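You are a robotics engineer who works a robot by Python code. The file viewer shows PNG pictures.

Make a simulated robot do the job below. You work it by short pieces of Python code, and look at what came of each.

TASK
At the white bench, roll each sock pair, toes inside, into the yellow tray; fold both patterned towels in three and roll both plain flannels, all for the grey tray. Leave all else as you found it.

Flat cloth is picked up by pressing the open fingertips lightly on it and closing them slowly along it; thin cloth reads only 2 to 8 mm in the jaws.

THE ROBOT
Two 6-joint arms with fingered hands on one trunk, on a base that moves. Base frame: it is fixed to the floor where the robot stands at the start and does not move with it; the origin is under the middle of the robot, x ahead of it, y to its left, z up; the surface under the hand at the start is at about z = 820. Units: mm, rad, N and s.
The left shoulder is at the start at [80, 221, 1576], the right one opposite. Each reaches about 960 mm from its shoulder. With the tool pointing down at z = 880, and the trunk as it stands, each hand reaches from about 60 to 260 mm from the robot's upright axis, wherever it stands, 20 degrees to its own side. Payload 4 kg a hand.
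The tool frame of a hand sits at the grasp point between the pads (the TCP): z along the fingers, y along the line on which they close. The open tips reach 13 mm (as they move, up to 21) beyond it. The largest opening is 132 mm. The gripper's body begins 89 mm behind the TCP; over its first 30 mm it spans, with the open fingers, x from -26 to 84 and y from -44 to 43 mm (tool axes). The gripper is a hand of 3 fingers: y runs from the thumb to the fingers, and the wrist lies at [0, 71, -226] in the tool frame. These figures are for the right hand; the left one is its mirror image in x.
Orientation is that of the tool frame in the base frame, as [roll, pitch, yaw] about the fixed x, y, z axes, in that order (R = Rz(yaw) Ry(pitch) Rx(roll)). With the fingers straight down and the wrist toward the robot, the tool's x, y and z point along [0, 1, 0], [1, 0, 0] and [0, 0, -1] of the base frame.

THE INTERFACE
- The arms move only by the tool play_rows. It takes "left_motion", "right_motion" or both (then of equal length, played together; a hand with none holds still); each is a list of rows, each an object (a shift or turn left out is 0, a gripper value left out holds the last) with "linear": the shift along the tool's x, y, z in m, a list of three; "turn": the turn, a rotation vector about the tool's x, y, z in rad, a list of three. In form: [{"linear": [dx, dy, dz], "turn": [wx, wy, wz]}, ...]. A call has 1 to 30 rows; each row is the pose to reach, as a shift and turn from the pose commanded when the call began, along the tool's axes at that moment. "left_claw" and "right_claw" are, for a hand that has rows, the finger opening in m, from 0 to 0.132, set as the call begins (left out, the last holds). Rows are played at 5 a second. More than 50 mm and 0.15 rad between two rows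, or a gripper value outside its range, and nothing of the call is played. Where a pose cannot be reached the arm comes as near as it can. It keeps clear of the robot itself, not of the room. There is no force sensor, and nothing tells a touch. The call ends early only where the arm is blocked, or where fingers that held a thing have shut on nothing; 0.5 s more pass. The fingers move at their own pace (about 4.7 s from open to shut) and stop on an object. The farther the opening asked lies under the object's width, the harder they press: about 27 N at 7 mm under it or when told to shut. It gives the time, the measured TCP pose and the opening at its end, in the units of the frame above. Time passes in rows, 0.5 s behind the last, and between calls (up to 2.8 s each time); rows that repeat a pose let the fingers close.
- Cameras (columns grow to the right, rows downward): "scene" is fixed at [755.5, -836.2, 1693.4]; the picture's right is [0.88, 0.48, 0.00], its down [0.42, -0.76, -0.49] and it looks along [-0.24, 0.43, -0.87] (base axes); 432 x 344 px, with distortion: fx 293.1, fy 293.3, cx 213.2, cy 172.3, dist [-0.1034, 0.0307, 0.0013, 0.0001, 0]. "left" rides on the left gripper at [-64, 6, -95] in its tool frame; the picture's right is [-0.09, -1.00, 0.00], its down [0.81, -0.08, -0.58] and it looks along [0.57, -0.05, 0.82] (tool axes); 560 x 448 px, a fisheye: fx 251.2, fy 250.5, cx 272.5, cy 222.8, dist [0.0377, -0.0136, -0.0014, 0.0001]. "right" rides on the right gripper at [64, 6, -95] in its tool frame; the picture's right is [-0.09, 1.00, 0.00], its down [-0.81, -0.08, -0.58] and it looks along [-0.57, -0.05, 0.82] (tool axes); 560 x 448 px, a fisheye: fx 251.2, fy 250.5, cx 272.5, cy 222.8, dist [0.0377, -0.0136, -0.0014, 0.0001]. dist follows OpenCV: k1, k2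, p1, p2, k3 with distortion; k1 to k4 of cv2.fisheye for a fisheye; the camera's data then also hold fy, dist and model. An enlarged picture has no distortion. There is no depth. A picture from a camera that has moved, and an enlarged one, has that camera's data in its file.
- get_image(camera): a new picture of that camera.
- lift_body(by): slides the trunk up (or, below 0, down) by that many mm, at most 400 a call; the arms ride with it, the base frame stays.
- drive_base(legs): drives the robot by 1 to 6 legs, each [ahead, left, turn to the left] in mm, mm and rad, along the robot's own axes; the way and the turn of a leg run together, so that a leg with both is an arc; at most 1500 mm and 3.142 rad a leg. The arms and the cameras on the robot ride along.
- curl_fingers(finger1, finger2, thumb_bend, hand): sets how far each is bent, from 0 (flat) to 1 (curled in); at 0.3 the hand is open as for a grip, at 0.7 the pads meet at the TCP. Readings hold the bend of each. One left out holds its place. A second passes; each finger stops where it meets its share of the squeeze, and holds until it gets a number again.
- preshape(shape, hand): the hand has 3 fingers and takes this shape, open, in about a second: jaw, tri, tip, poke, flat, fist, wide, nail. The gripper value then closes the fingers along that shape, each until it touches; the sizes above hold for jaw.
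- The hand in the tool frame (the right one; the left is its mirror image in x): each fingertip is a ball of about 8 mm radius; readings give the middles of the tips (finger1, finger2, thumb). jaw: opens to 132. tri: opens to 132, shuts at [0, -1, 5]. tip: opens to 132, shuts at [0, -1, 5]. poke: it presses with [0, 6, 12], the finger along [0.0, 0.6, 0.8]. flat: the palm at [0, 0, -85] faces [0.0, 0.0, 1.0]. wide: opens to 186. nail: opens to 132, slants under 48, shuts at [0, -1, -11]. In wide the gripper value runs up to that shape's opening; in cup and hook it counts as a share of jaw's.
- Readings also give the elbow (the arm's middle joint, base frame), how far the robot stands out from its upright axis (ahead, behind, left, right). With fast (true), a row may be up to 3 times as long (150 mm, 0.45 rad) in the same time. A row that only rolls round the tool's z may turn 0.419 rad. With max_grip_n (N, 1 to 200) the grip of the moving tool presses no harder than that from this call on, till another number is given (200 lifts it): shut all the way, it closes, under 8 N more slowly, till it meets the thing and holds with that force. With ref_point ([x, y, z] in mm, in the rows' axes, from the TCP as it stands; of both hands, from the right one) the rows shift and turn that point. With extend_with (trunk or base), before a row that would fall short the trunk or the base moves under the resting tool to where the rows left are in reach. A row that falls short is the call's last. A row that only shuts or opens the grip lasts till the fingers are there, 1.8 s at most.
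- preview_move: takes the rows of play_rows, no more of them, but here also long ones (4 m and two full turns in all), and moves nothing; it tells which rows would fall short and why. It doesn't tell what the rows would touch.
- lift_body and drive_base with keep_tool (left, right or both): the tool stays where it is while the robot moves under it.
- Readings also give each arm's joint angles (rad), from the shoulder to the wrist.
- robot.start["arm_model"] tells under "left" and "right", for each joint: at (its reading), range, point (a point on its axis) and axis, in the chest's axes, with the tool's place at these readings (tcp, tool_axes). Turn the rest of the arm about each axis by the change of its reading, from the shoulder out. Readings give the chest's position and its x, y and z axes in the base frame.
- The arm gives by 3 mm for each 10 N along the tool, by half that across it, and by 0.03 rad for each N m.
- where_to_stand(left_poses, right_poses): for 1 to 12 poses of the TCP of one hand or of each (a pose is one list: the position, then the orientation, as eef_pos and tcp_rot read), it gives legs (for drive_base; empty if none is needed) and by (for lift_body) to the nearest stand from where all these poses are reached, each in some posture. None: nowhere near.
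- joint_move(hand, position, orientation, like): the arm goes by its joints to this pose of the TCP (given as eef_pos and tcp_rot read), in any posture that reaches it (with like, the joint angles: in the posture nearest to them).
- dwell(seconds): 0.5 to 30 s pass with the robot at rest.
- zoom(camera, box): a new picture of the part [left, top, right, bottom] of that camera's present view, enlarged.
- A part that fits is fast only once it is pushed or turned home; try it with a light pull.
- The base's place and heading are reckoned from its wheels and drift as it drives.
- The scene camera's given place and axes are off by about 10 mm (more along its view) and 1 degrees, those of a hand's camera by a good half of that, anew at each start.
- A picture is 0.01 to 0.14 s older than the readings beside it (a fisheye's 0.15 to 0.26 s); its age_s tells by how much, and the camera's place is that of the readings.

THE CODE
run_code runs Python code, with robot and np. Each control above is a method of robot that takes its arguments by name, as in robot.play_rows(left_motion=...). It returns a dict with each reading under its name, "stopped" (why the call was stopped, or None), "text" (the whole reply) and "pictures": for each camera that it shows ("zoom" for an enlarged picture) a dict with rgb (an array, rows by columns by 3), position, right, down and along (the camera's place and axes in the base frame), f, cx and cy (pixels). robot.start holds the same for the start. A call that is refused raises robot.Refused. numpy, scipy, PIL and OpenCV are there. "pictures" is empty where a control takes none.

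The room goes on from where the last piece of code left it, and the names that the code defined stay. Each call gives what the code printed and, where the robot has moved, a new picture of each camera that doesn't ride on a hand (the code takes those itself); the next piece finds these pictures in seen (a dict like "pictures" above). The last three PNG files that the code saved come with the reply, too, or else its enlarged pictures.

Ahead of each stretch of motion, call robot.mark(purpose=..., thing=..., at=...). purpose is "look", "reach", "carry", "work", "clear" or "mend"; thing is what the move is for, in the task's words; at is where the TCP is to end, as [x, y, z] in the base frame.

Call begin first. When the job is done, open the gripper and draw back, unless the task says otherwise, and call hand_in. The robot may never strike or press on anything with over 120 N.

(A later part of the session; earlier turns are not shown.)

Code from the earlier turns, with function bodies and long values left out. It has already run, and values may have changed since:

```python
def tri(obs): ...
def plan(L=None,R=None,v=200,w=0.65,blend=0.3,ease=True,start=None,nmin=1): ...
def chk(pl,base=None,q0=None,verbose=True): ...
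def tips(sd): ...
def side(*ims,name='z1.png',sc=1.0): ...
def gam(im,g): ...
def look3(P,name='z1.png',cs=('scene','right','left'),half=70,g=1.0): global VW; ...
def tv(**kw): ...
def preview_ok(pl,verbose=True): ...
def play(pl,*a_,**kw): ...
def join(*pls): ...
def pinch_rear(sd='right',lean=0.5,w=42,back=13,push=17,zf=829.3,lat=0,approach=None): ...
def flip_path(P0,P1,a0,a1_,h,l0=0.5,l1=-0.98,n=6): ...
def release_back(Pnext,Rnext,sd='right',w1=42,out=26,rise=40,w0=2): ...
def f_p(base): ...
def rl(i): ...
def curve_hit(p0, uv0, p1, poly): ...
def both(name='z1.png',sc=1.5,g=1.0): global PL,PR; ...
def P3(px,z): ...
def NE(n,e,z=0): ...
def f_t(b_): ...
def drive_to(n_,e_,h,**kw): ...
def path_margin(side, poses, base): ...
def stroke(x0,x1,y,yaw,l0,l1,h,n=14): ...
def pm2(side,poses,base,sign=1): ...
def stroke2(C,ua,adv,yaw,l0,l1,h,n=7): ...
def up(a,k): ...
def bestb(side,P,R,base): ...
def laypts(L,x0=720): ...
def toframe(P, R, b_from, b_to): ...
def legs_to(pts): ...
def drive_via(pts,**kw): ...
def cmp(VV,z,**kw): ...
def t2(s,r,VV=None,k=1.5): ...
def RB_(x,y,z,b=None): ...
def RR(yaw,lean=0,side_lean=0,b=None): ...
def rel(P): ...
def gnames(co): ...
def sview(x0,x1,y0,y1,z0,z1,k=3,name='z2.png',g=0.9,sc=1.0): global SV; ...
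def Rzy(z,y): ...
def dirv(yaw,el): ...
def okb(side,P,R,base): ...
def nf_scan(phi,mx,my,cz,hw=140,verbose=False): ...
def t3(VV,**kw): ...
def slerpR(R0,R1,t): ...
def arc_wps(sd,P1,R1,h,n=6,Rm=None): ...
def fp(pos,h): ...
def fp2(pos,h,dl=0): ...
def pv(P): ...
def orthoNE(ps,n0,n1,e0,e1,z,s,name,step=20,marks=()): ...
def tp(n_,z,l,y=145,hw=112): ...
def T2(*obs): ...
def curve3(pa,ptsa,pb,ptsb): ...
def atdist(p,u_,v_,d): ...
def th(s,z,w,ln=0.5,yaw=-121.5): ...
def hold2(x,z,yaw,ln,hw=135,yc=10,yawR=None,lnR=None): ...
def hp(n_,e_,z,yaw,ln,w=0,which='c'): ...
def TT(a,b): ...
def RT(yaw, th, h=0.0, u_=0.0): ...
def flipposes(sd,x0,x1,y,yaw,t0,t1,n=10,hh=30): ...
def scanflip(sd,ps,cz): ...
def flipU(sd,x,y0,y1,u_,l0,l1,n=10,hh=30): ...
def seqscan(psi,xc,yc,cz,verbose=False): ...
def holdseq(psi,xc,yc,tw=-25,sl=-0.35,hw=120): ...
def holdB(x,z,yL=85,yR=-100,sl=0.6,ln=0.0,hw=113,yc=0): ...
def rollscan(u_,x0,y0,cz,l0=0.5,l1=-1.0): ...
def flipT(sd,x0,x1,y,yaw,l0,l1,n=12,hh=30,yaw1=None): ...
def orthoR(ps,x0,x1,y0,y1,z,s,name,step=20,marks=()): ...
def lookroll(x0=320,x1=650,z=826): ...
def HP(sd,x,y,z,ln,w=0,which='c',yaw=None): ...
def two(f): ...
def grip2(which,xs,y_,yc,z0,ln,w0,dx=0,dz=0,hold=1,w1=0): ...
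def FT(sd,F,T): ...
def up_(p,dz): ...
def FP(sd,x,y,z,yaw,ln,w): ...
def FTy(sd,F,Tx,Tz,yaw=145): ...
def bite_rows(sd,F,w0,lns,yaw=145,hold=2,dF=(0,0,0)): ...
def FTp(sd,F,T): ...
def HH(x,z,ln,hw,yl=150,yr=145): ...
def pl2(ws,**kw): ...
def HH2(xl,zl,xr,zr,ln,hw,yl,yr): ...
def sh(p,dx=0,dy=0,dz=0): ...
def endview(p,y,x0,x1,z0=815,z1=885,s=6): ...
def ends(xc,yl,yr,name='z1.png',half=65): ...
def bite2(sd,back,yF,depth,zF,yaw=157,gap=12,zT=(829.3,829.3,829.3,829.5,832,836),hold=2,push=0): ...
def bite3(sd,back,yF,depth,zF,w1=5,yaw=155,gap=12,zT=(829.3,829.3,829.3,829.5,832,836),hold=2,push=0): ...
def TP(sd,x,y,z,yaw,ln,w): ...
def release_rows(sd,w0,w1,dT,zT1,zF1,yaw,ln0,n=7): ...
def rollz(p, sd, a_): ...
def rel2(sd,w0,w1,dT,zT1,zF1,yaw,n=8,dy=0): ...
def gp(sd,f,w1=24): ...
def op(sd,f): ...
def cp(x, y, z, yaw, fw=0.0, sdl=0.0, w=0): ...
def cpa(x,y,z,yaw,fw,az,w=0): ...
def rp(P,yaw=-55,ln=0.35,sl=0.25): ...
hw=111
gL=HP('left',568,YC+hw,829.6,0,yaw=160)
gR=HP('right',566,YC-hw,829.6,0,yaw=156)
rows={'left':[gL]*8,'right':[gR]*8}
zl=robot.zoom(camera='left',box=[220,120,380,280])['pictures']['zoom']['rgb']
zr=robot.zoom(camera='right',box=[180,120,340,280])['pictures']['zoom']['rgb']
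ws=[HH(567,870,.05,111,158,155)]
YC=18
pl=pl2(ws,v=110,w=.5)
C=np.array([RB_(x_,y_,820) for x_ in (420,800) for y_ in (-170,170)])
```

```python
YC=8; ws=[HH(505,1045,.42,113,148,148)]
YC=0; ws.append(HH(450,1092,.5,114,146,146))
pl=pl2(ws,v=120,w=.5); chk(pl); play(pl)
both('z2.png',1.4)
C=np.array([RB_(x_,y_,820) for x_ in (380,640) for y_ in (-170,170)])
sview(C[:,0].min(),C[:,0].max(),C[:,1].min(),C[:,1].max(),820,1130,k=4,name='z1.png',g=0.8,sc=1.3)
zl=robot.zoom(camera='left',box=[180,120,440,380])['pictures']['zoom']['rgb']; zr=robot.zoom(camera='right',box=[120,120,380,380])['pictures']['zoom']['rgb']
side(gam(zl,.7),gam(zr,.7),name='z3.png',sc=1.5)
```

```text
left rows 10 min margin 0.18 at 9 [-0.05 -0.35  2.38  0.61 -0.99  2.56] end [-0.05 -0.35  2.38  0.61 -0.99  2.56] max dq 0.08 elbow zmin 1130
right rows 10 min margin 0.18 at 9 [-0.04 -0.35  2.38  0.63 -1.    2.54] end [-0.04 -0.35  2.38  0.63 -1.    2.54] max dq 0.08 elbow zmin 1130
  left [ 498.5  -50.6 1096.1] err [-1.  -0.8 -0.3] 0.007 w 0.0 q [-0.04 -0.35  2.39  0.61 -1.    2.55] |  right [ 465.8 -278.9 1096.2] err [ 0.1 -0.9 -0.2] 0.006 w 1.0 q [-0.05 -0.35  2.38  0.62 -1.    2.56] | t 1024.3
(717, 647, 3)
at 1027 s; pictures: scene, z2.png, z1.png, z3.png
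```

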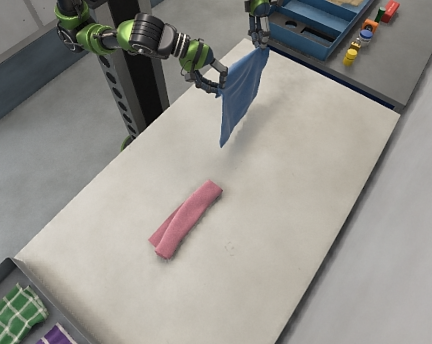

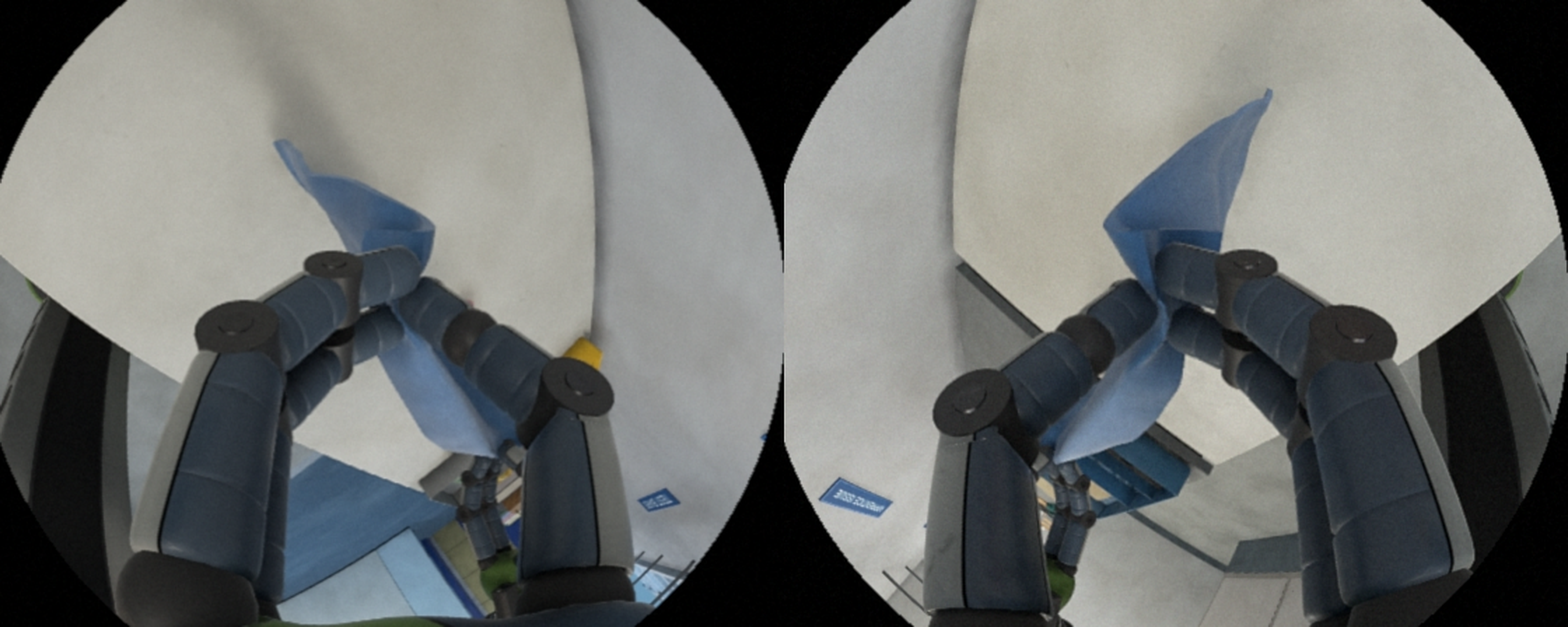

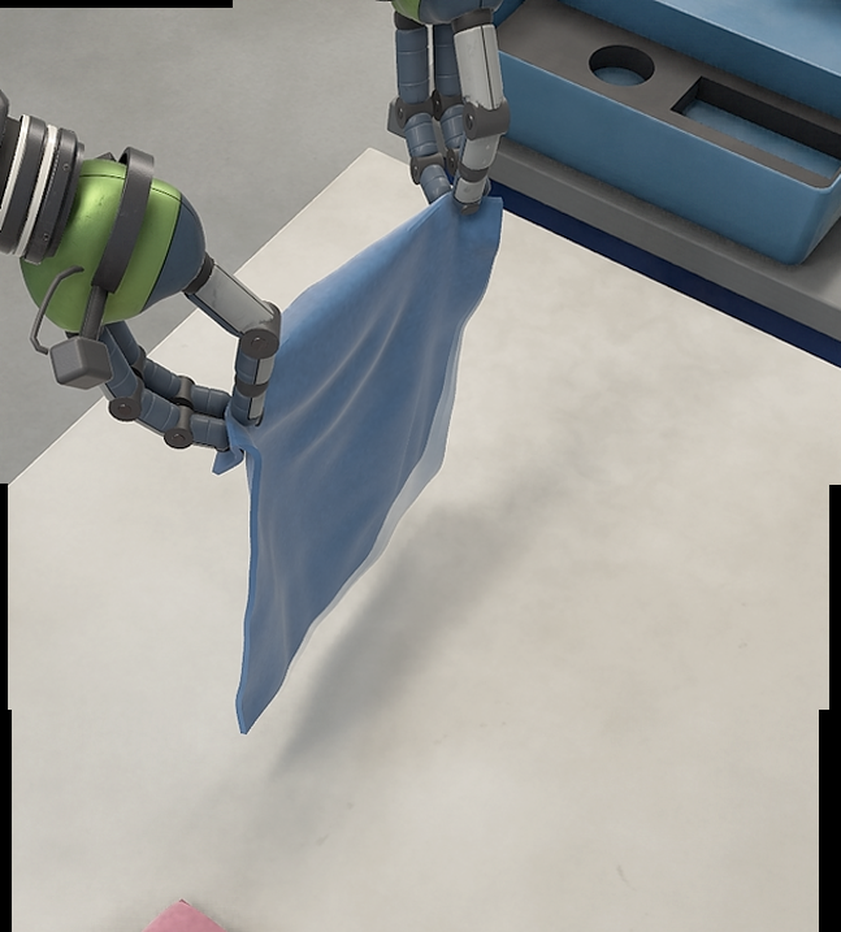

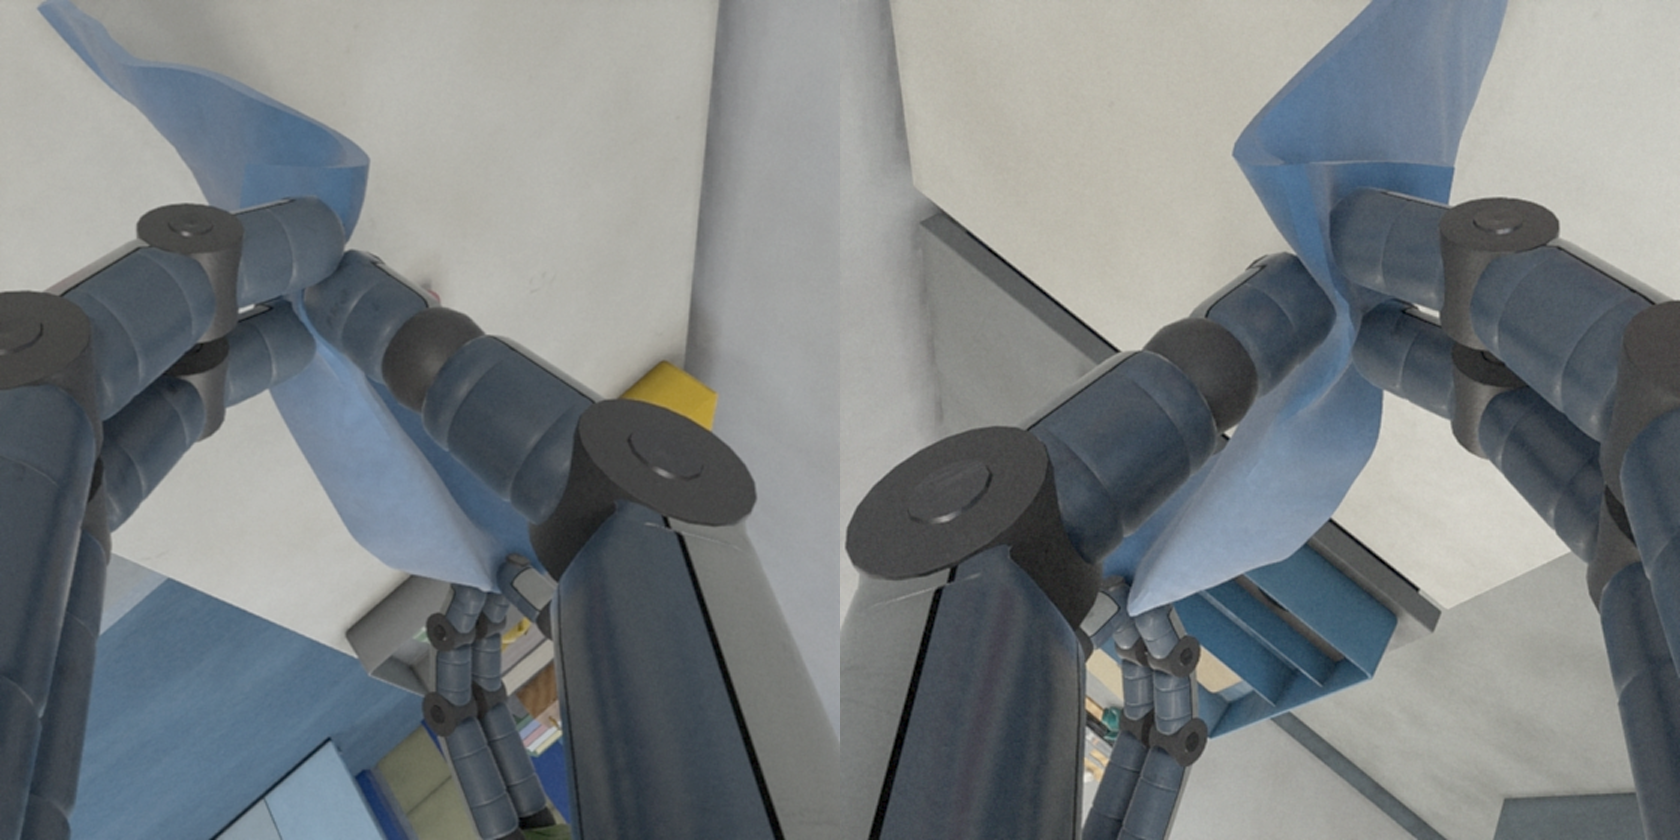

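```python
robot.mark(purpose='work',thing='blue flannel',at=[float(v) for v in RB_(712,0,841)])
hw=114
ws=[HH(462,1056,.5,hw,146,146),HH(500,1030,.47,hw,147,147),HH(545,987,.4,hw,149,149),HH(605,927,.25,hw,153,153),HH(668,876,.15,hw,157,157),HH(714,842,.1,hw,158,158)]
pl=pl2(ws,v=120,w=.5); chk(pl); play(pl)
lookroll(470,780,826); both('z3.png',1.4)
```

```text
left rows 18 min margin 0.20 at 0 [-0.05 -0.35  2.37  0.62 -0.98  2.55] end [-0.13  0.64  0.54  0.44 -0.43  2.56] max dq 0.20 elbow zmin 1130
right rows 18 min margin 0.20 at 0 [-0.04 -0.35  2.37  0.63 -0.99  2.53] end [-0.13  0.64  0.54  0.44 -0.44  2.55] max dq 0.20 elbow zmin 1130
  left [761.9 -90.  845.8] err [-0.1 -0.1 -1.2] 0.003 w 0.0 q [-0.13  0.6   0.63  0.42 -0.47  2.59] |  right [ 729.2 -316.7  846.5] err [ 0.7 -0.9 -0.5] 0.006 w 1.2 q [-0.13  0.61  0.61  0.42 -0.46  2.58] | t 1031.5
(517, 563, 3)
at 1032 s; pictures: scene, z1.png, z2.png, z3.png
```

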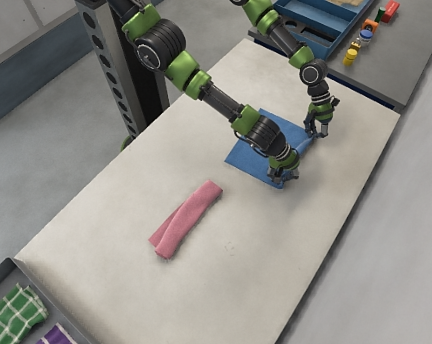

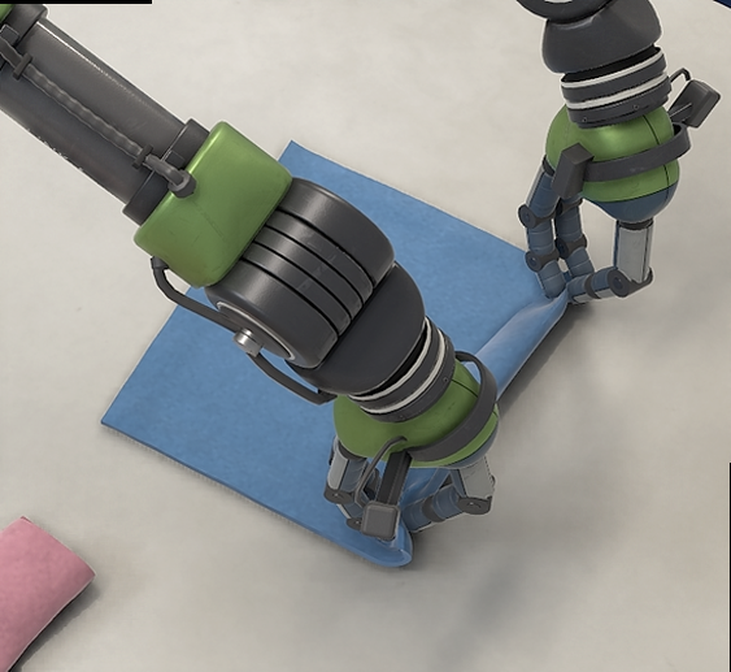

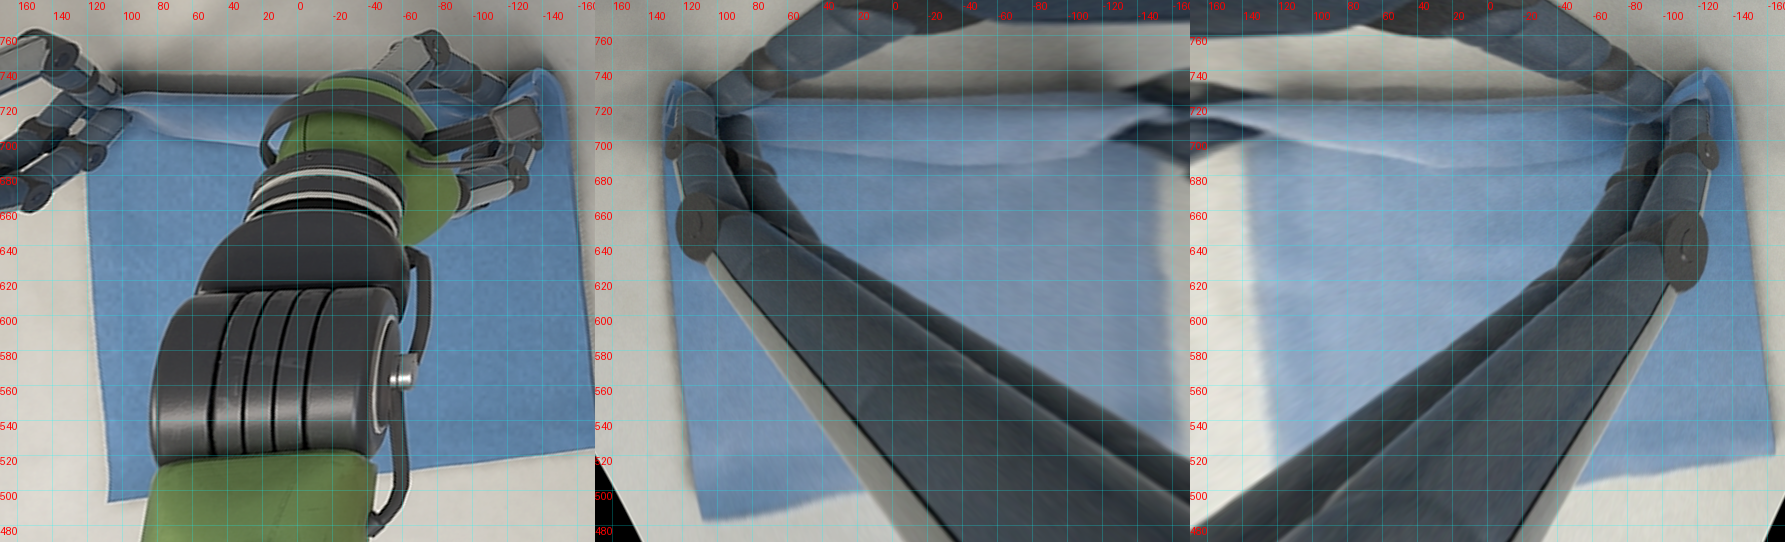

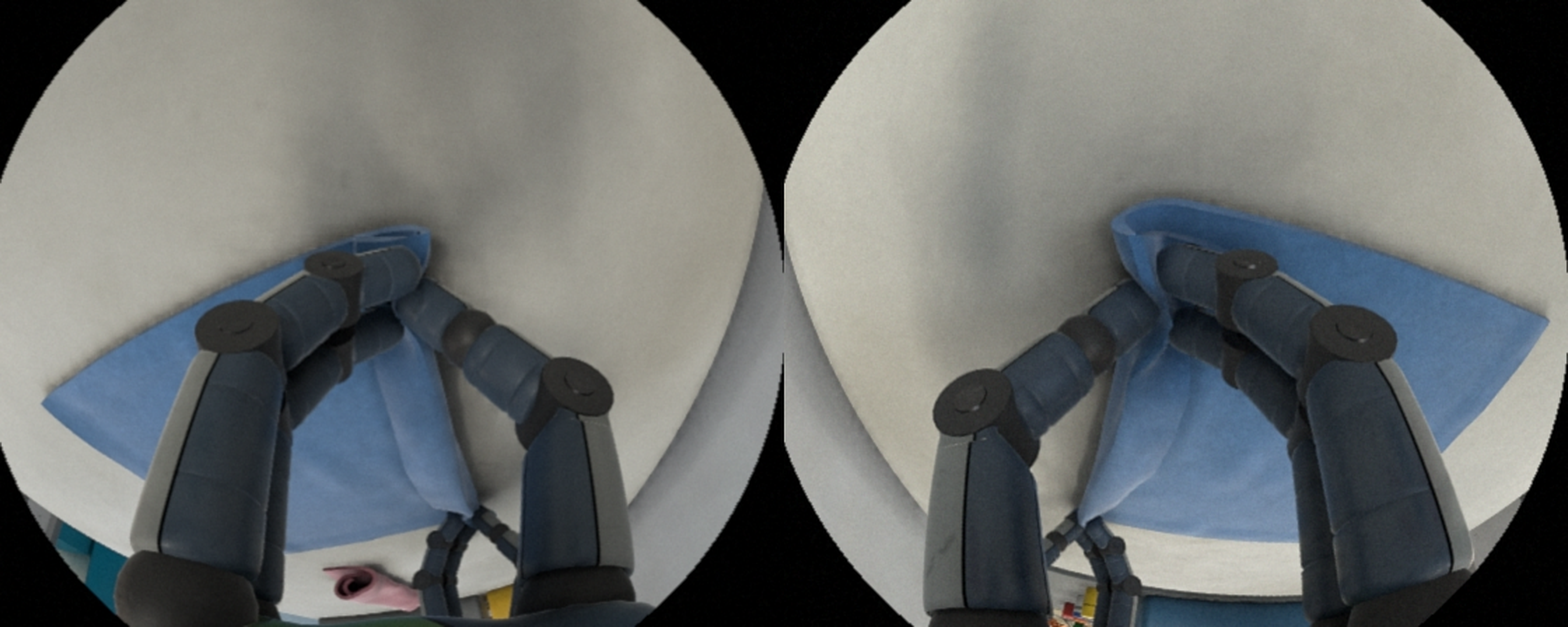

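```python
robot.mark(purpose='work',thing='blue flannel',at=[float(v) for v in RB_(664,-5,848)])
ws=[]
for (xl,xr,z,ln,yw_,yc) in [(707,708,850,.35,158,-1),(692,695,854,.62,158,-2.5),(674,680,852,.85,156,-4),(659,668,848,.92,155,-5.5)]:
    YC=yc; ws.append(HH2(xl,z,xr,z,ln,113,yw_,yw_))
pl=pl2(ws,v=55,w=.45); chk(pl); play(pl)
lookroll(470,760,830); ends(675,125,-142,'z3.png')
```

```text
left rows 13 min margin 0.34 at 12 [-0.05  0.18  0.83  2.53 -0.71  0.51] end [-0.05  0.18  0.83  2.53 -0.71  0.51] max dq 0.40 elbow zmin 1145
right rows 13 min margin 0.38 at 12 [-0.01  0.21  0.78  2.48 -0.74  0.54] end [-0.01  0.21  0.78  2.48 -0.74  0.54] max dq 0.38 elbow zmin 1149
  left [703.3 -87.1 850.1] err [-0.4 -0.8 -0.9] 0.006 w 0.0 q [-0.04  0.18  0.84  2.52 -0.71  0.52] |  right [ 679.7 -315.2  850.5] err [ 0.7 -0.7 -0.5] 0.005 w 1.2 q [-0.02  0.22  0.78  2.5  -0.74  0.53] | t 1034.7
(503, 538, 3)
at 1035 s; pictures: scene, z1.png, z2.png, z3.png
```

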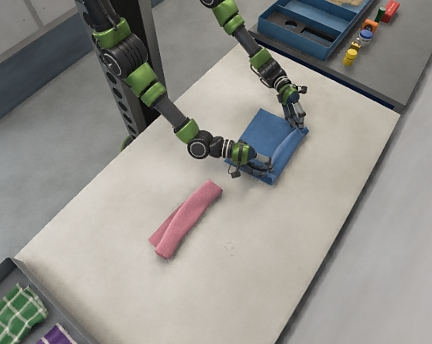

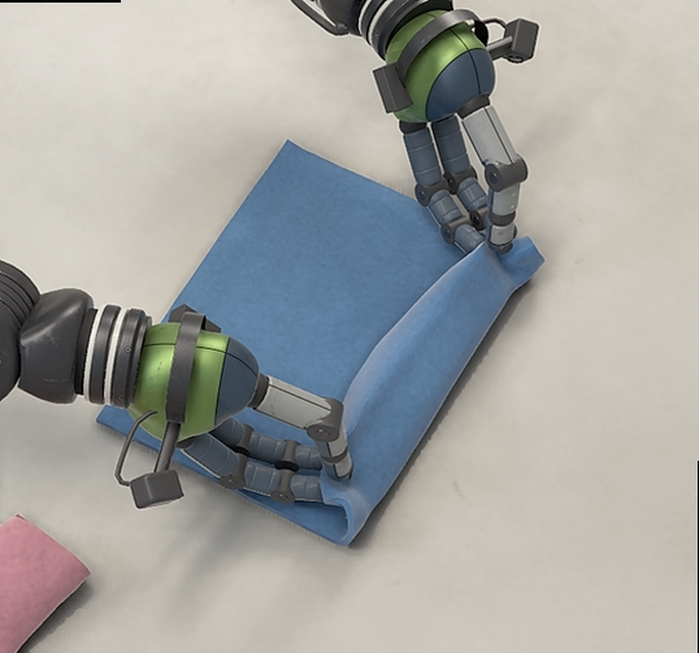

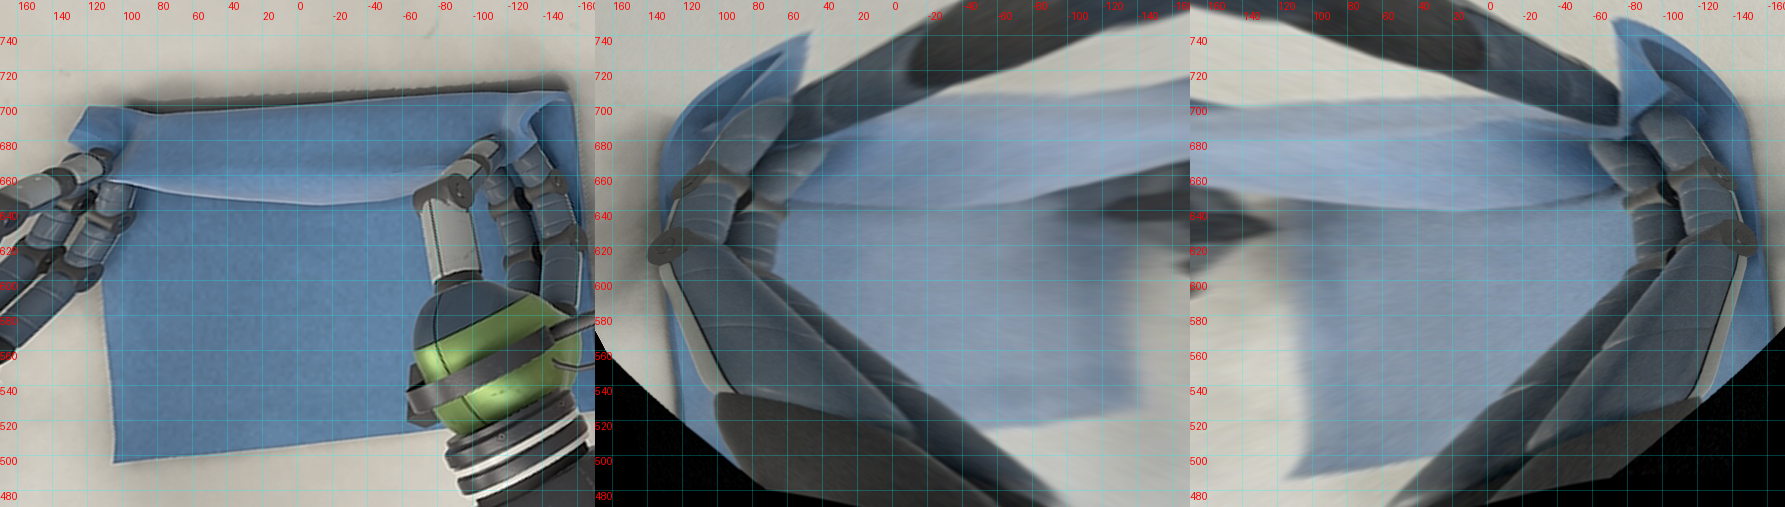

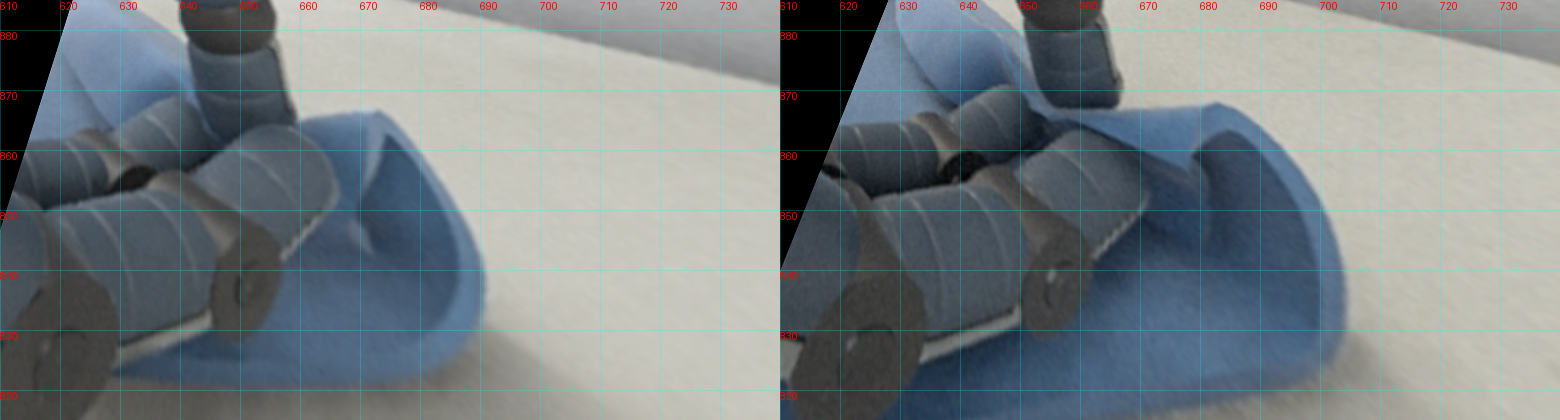

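```python
look3(RB_(660,-5,840),'z1.png',half=75,g=0.75)
both('z2.png',1.5,g=0.8)
```

```text
at 1035 s; pictures: z1.png, z2.png
```

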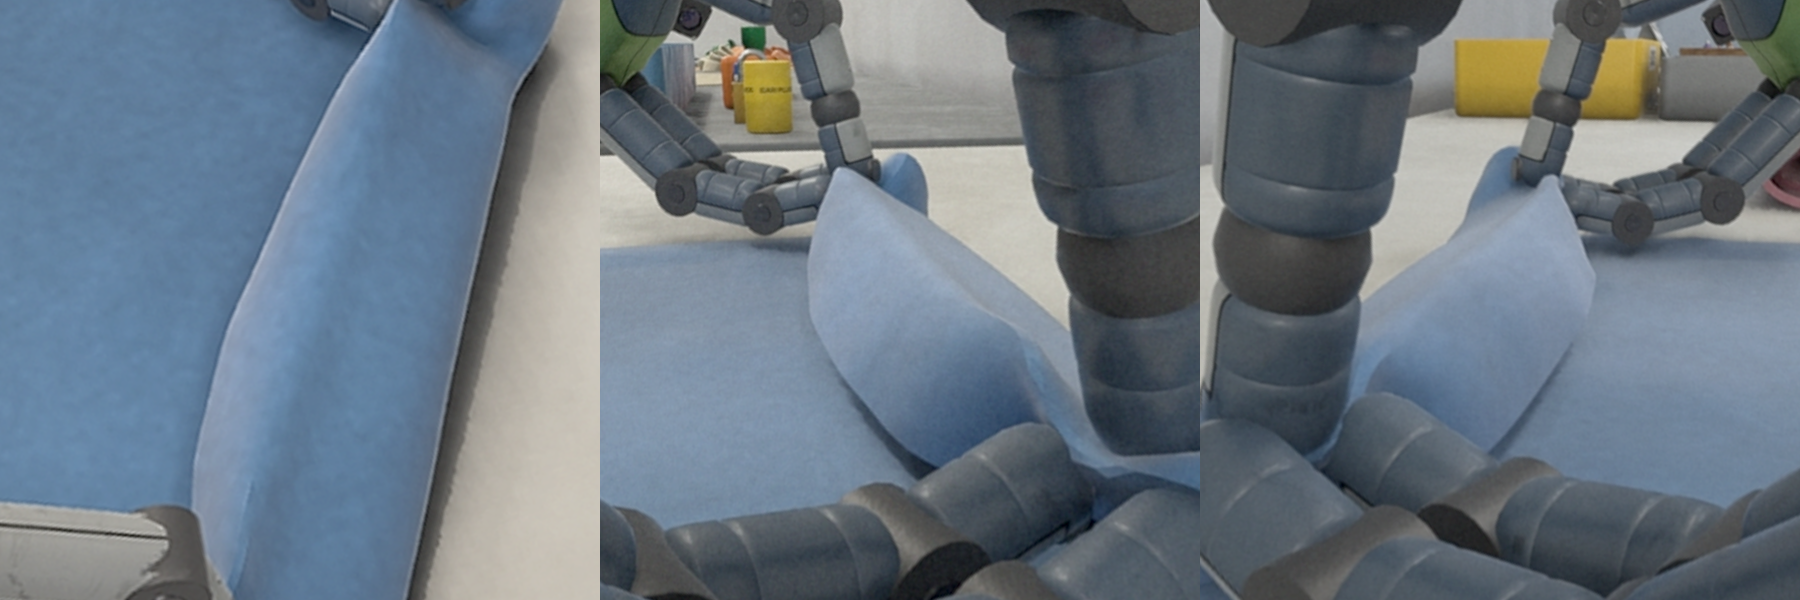

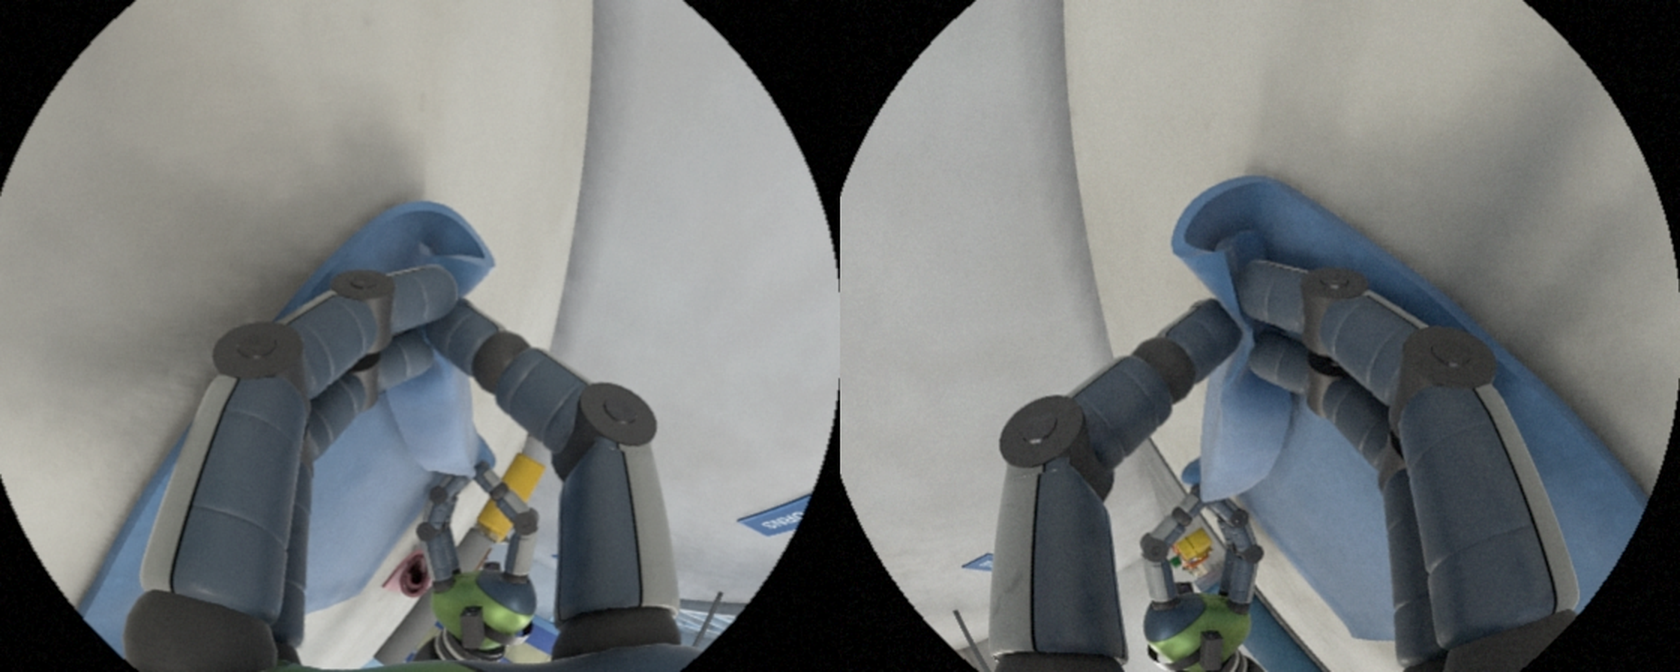

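```python
ws=[]
for (xl,xr,z,ln,yw_,yc) in [(645,654,845.5,.85,156,-7),(622,632,845,.83,156,-9)]:
    YC=yc; ws.append(HH2(xl,z,xr,z,ln,113.5,yw_,yw_))
pl=pl2(ws,v=45,w=.45); chk(pl); play(pl)
lookroll(470,760,830); look3(RB_(635,-8,840),'z3.png',half=75,g=0.75)
```

```text
left rows 7 min margin 0.34 at 0 [-0.05  0.18  0.84  2.52 -0.69  0.52] end [-0.08  0.05  1.06  2.43 -0.53  0.62] max dq 0.07 elbow zmin 1134
right rows 7 min margin 0.38 at 0 [-0.01  0.21  0.8   2.48 -0.72  0.55] end [-0.02  0.08  1.03  2.34 -0.57  0.7 ] max dq 0.07 elbow zmin 1136
  left [665.9 -84.8 847.3] err [-1.  -0.7 -1.1] 0.003 w 0.0 q [-0.08  0.04  1.07  2.43 -0.53  0.63] |  right [ 643.1 -313.7  848.2] err [ 0.  -0.7 -0.2] 0.003 w 1.2 q [-0.03  0.08  1.03  2.34 -0.57  0.7 ] | t 1036.7
(503, 538, 3)
at 1038 s; pictures: scene, z1.png, z2.png, z3.png
```

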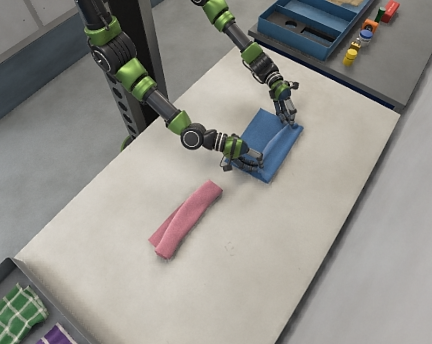

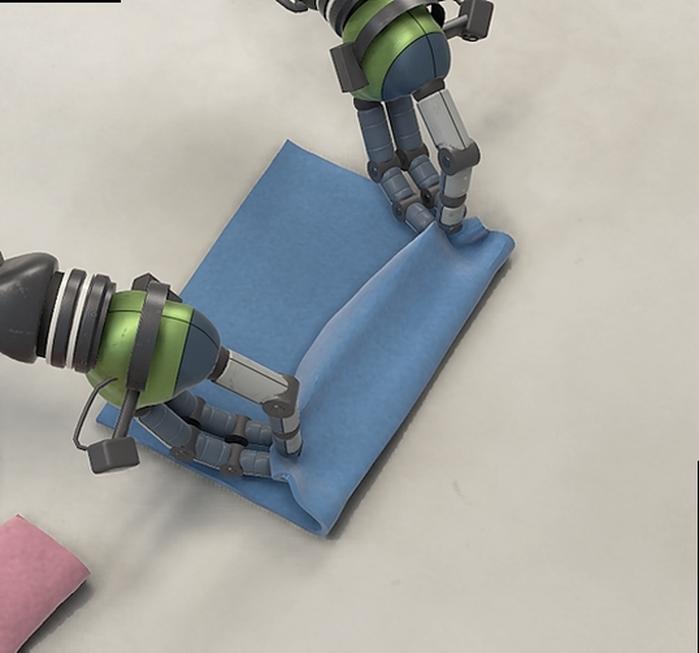

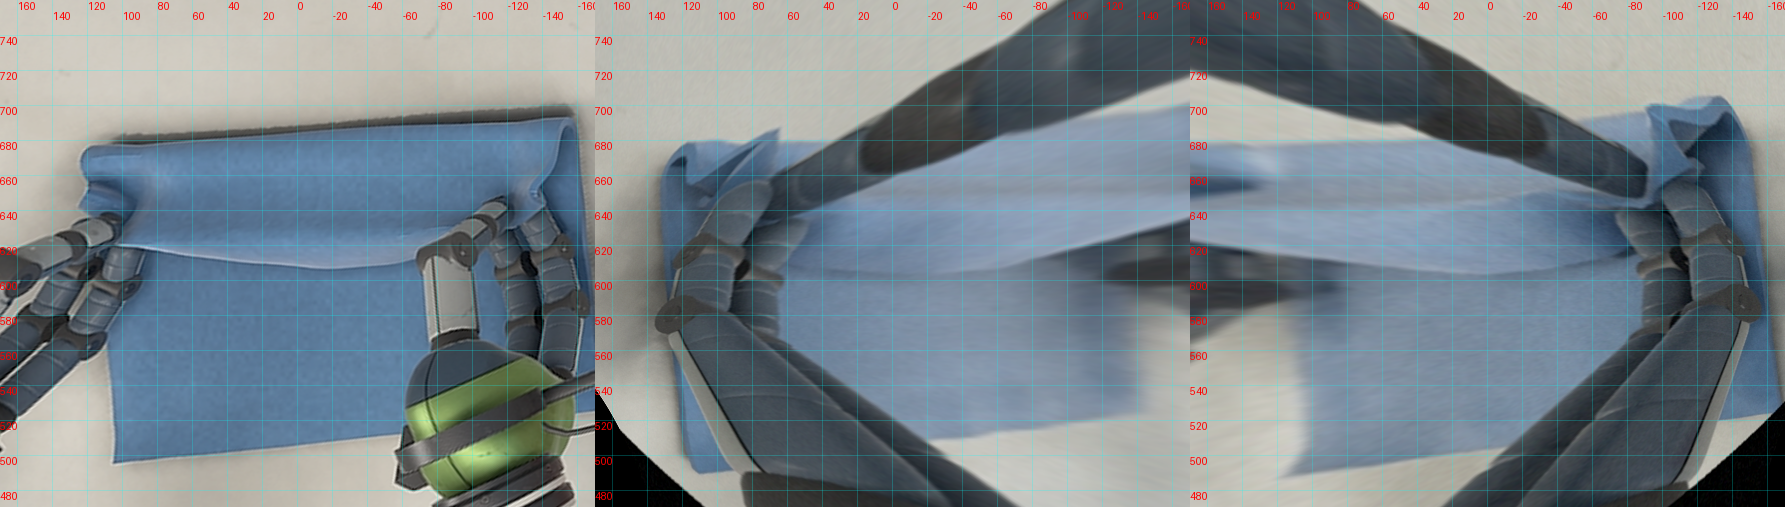

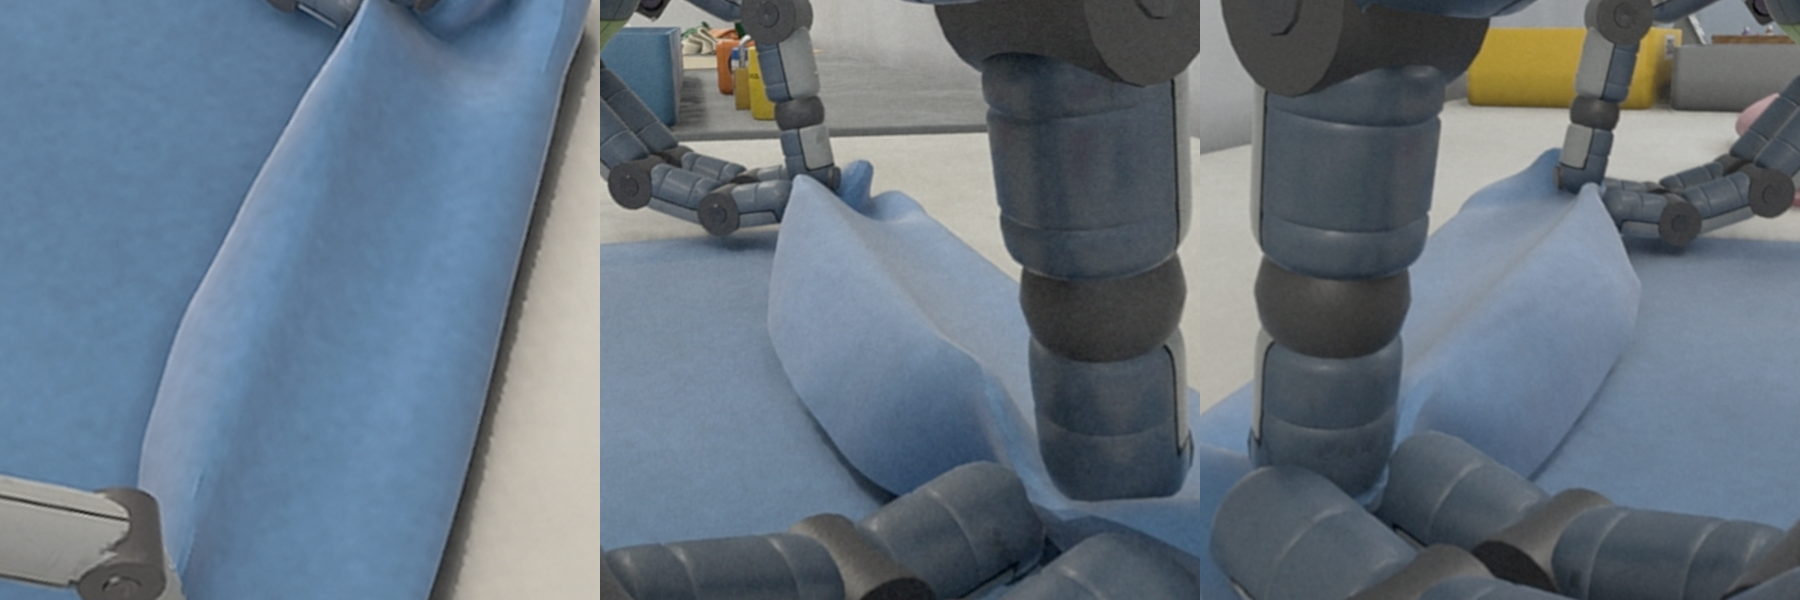

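```python
ws=[]
for (xl,xr,z,ln,yw_,yc,hw) in [(640,650,850,.95,155,-7,116),(658,668,853,1.02,154,-5,118)]:
    YC=yc; ws.append(HH2(xl,z,xr,z,ln,hw,yw_,yw_))
pl=pl2(ws,v=45,w=.45); chk(pl); play(pl)
lookroll(470,760,830); look3(RB_(660,-8,840),'z3.png',half=75,g=0.75)
```

```text
left rows 7 min margin 0.29 at 6 [-0.02  0.23  0.7   2.58 -0.89  0.44] end [-0.02  0.23  0.7   2.58 -0.89  0.44] max dq 0.09 elbow zmin 1135
right rows 7 min margin 0.32 at 6 [ 0.02  0.27  0.63  2.55 -0.93  0.46] end [ 0.02  0.27  0.63  2.55 -0.93  0.46] max dq 0.09 elbow zmin 1137
  left [702.6 -82.2 854.9] err [-0.7 -1.7 -0.7] 0.005 w 0.0 q [-0.01  0.21  0.73  2.57 -0.88  0.46] |  right [ 678.2 -318.8  855.3] err [ 0.1  0.3 -0.3] 0.003 w 1.2 q [ 0.01  0.26  0.65  2.55 -0.92  0.46] | t 1039.8
(503, 538, 3)
at 1040 s; pictures: scene, z1.png, z2.png, z3.png
```

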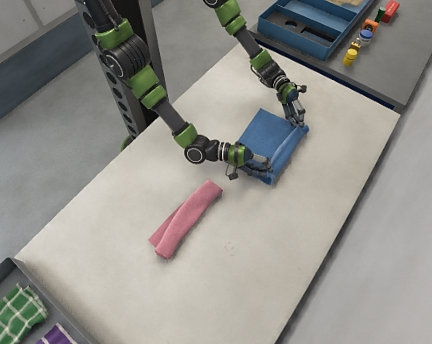

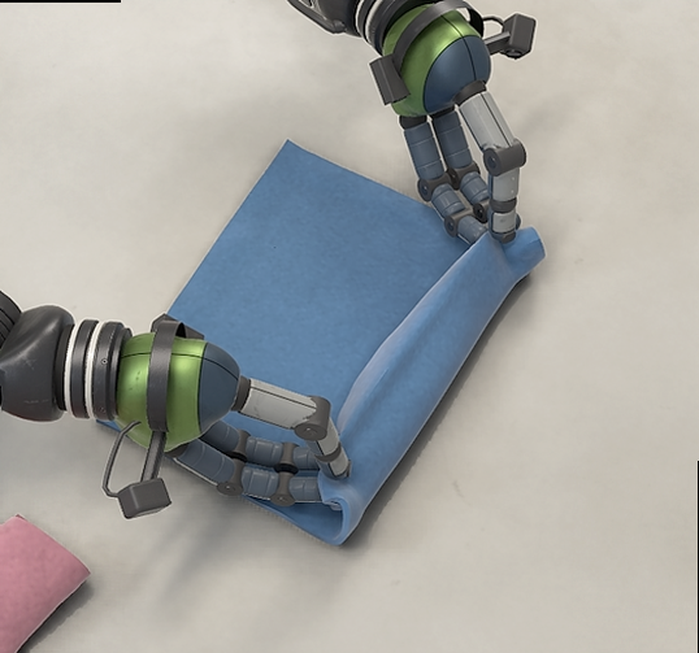

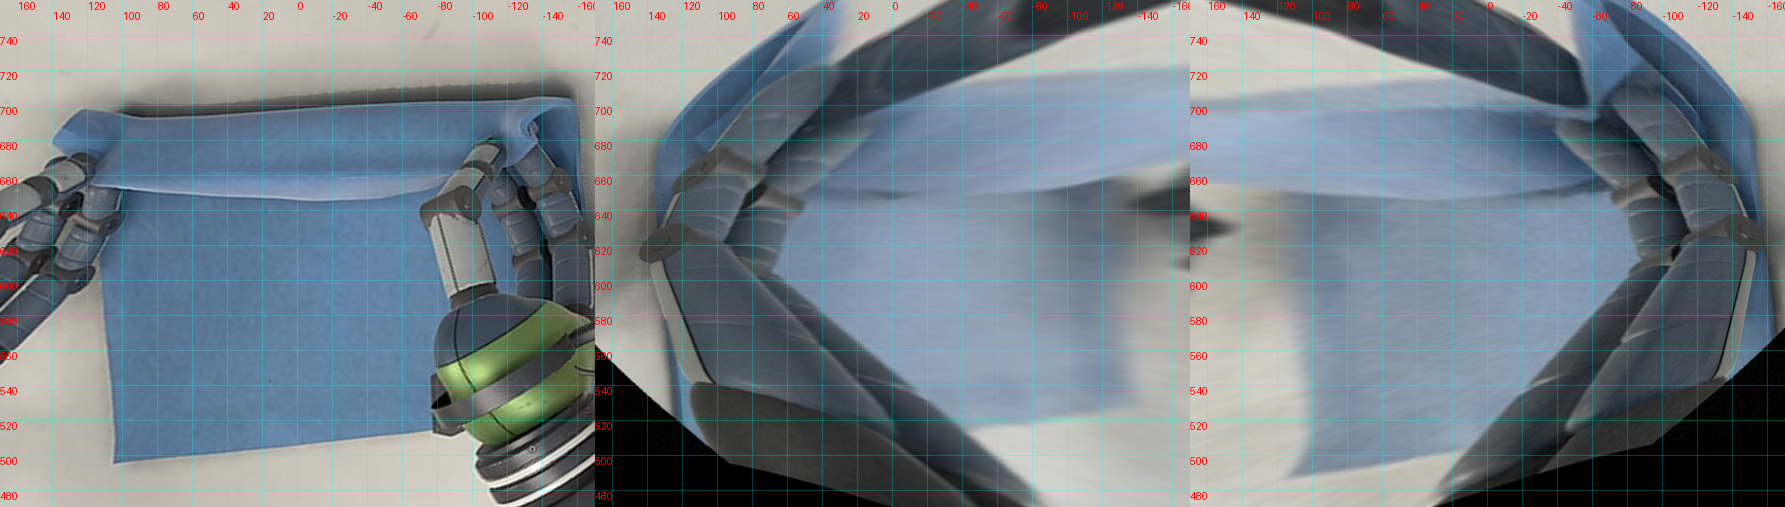

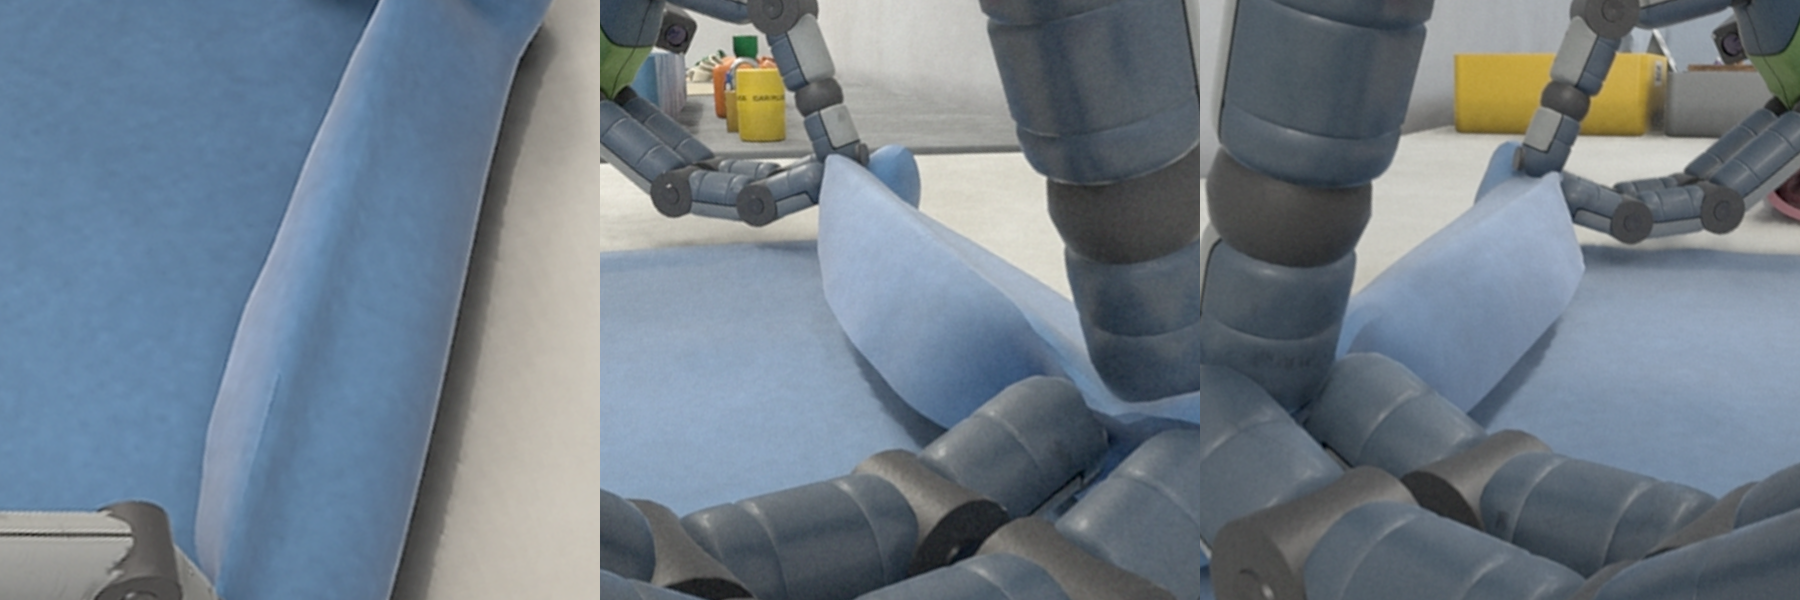

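```python
def curve3(pa,ptsa,pb,poly):
    poly=np.array(poly,float); t=np.linspace(0,len(poly)-1,300); Q=np.stack([np.interp(t,range(len(poly)),poly[:,i]) for i in range(2)],1); out=[]
    for u_,v_ in ptsa:
        r_=[tri([(pa,u_%600,v_),(pb,q[0]%600,q[1])]) for q in Q]; k=int(np.argmin([x[1][0] for x in r_])); out.append(np.r_[rel(r_[k][0]),r_[k][1][0]].round(1))
    return np.array(out)
edgeS=[(378,0),(325,120),(270,260),(245,305),(208,440),(197,540)]
ridgeS=[(400,30),(368,130),(320,270),(277,385),(245,500),(222,590)]
print(curve3(VW['right'],[(820,240),(830,305),(860,365),(930,422)],VW['scene'],edgeS))
print(curve3(VW['right'],[(870,185),(940,240),(1010,295)],VW['scene'],ridgeS))
print(curve3(VW['left'],[(1583,265),(1560,315),(1520,365),(1475,410)],VW['scene'],edgeS))
print(curve3(VW['left'],[(1530,205),(1470,255),(1400,320)],VW['scene'],ridgeS))
print(curve3(VW['left'],[(1583,265),(1560,315),(1520,365),(1475,410)],VW['right'],[(822,170),(820,240),(830,305),(860,365),(930,422)]))
for sd in ('left','right'): print([rel(t).round(1) for t in tips(sd)])
```

```text
[[651.3  98.2 832.8   1.5]
 [647.5  42.8 824.6   0. ]
 [646.9 -30.5 831.7   0. ]
 [653.2 -74.8 836.7   0. ]]
[[664.9  69.8 857.1   0.7]
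 [665.7 -27.4 859.    0. ]
 [666.5 -76.6 859.7   0.1]]
[[648.  -55.  839.4   1.6]
 [646.6 -19.3 833.8   0. ]
 [648.5  19.3 832.6   0. ]
 [649.9  51.  834.    0.1]]
[[665.4 -67.9 854.8   0. ]
 [665.    0.9 852.9   0. ]
 [664.6  50.3 850.3   0. ]]
[[640.9 -19.1 847.5   0. ]
 [649.  -32.5 830.1   0. ]
 [657.3 -19.7 819.2   0. ]
 [646.9  61.3 838.2   0. ]]
[array([661.1, 123. , 855.2]), array([651.4, 100.8, 851.6]), array([661.1, 109.7, 862.8])]
[array([ 671.7, -134.3,  849.9]), array([ 660.6, -113. ,  848.7]), array([ 672.9, -119.8,  865.4])]
at 1040 s; pictures: none, as the robot has not moved
```

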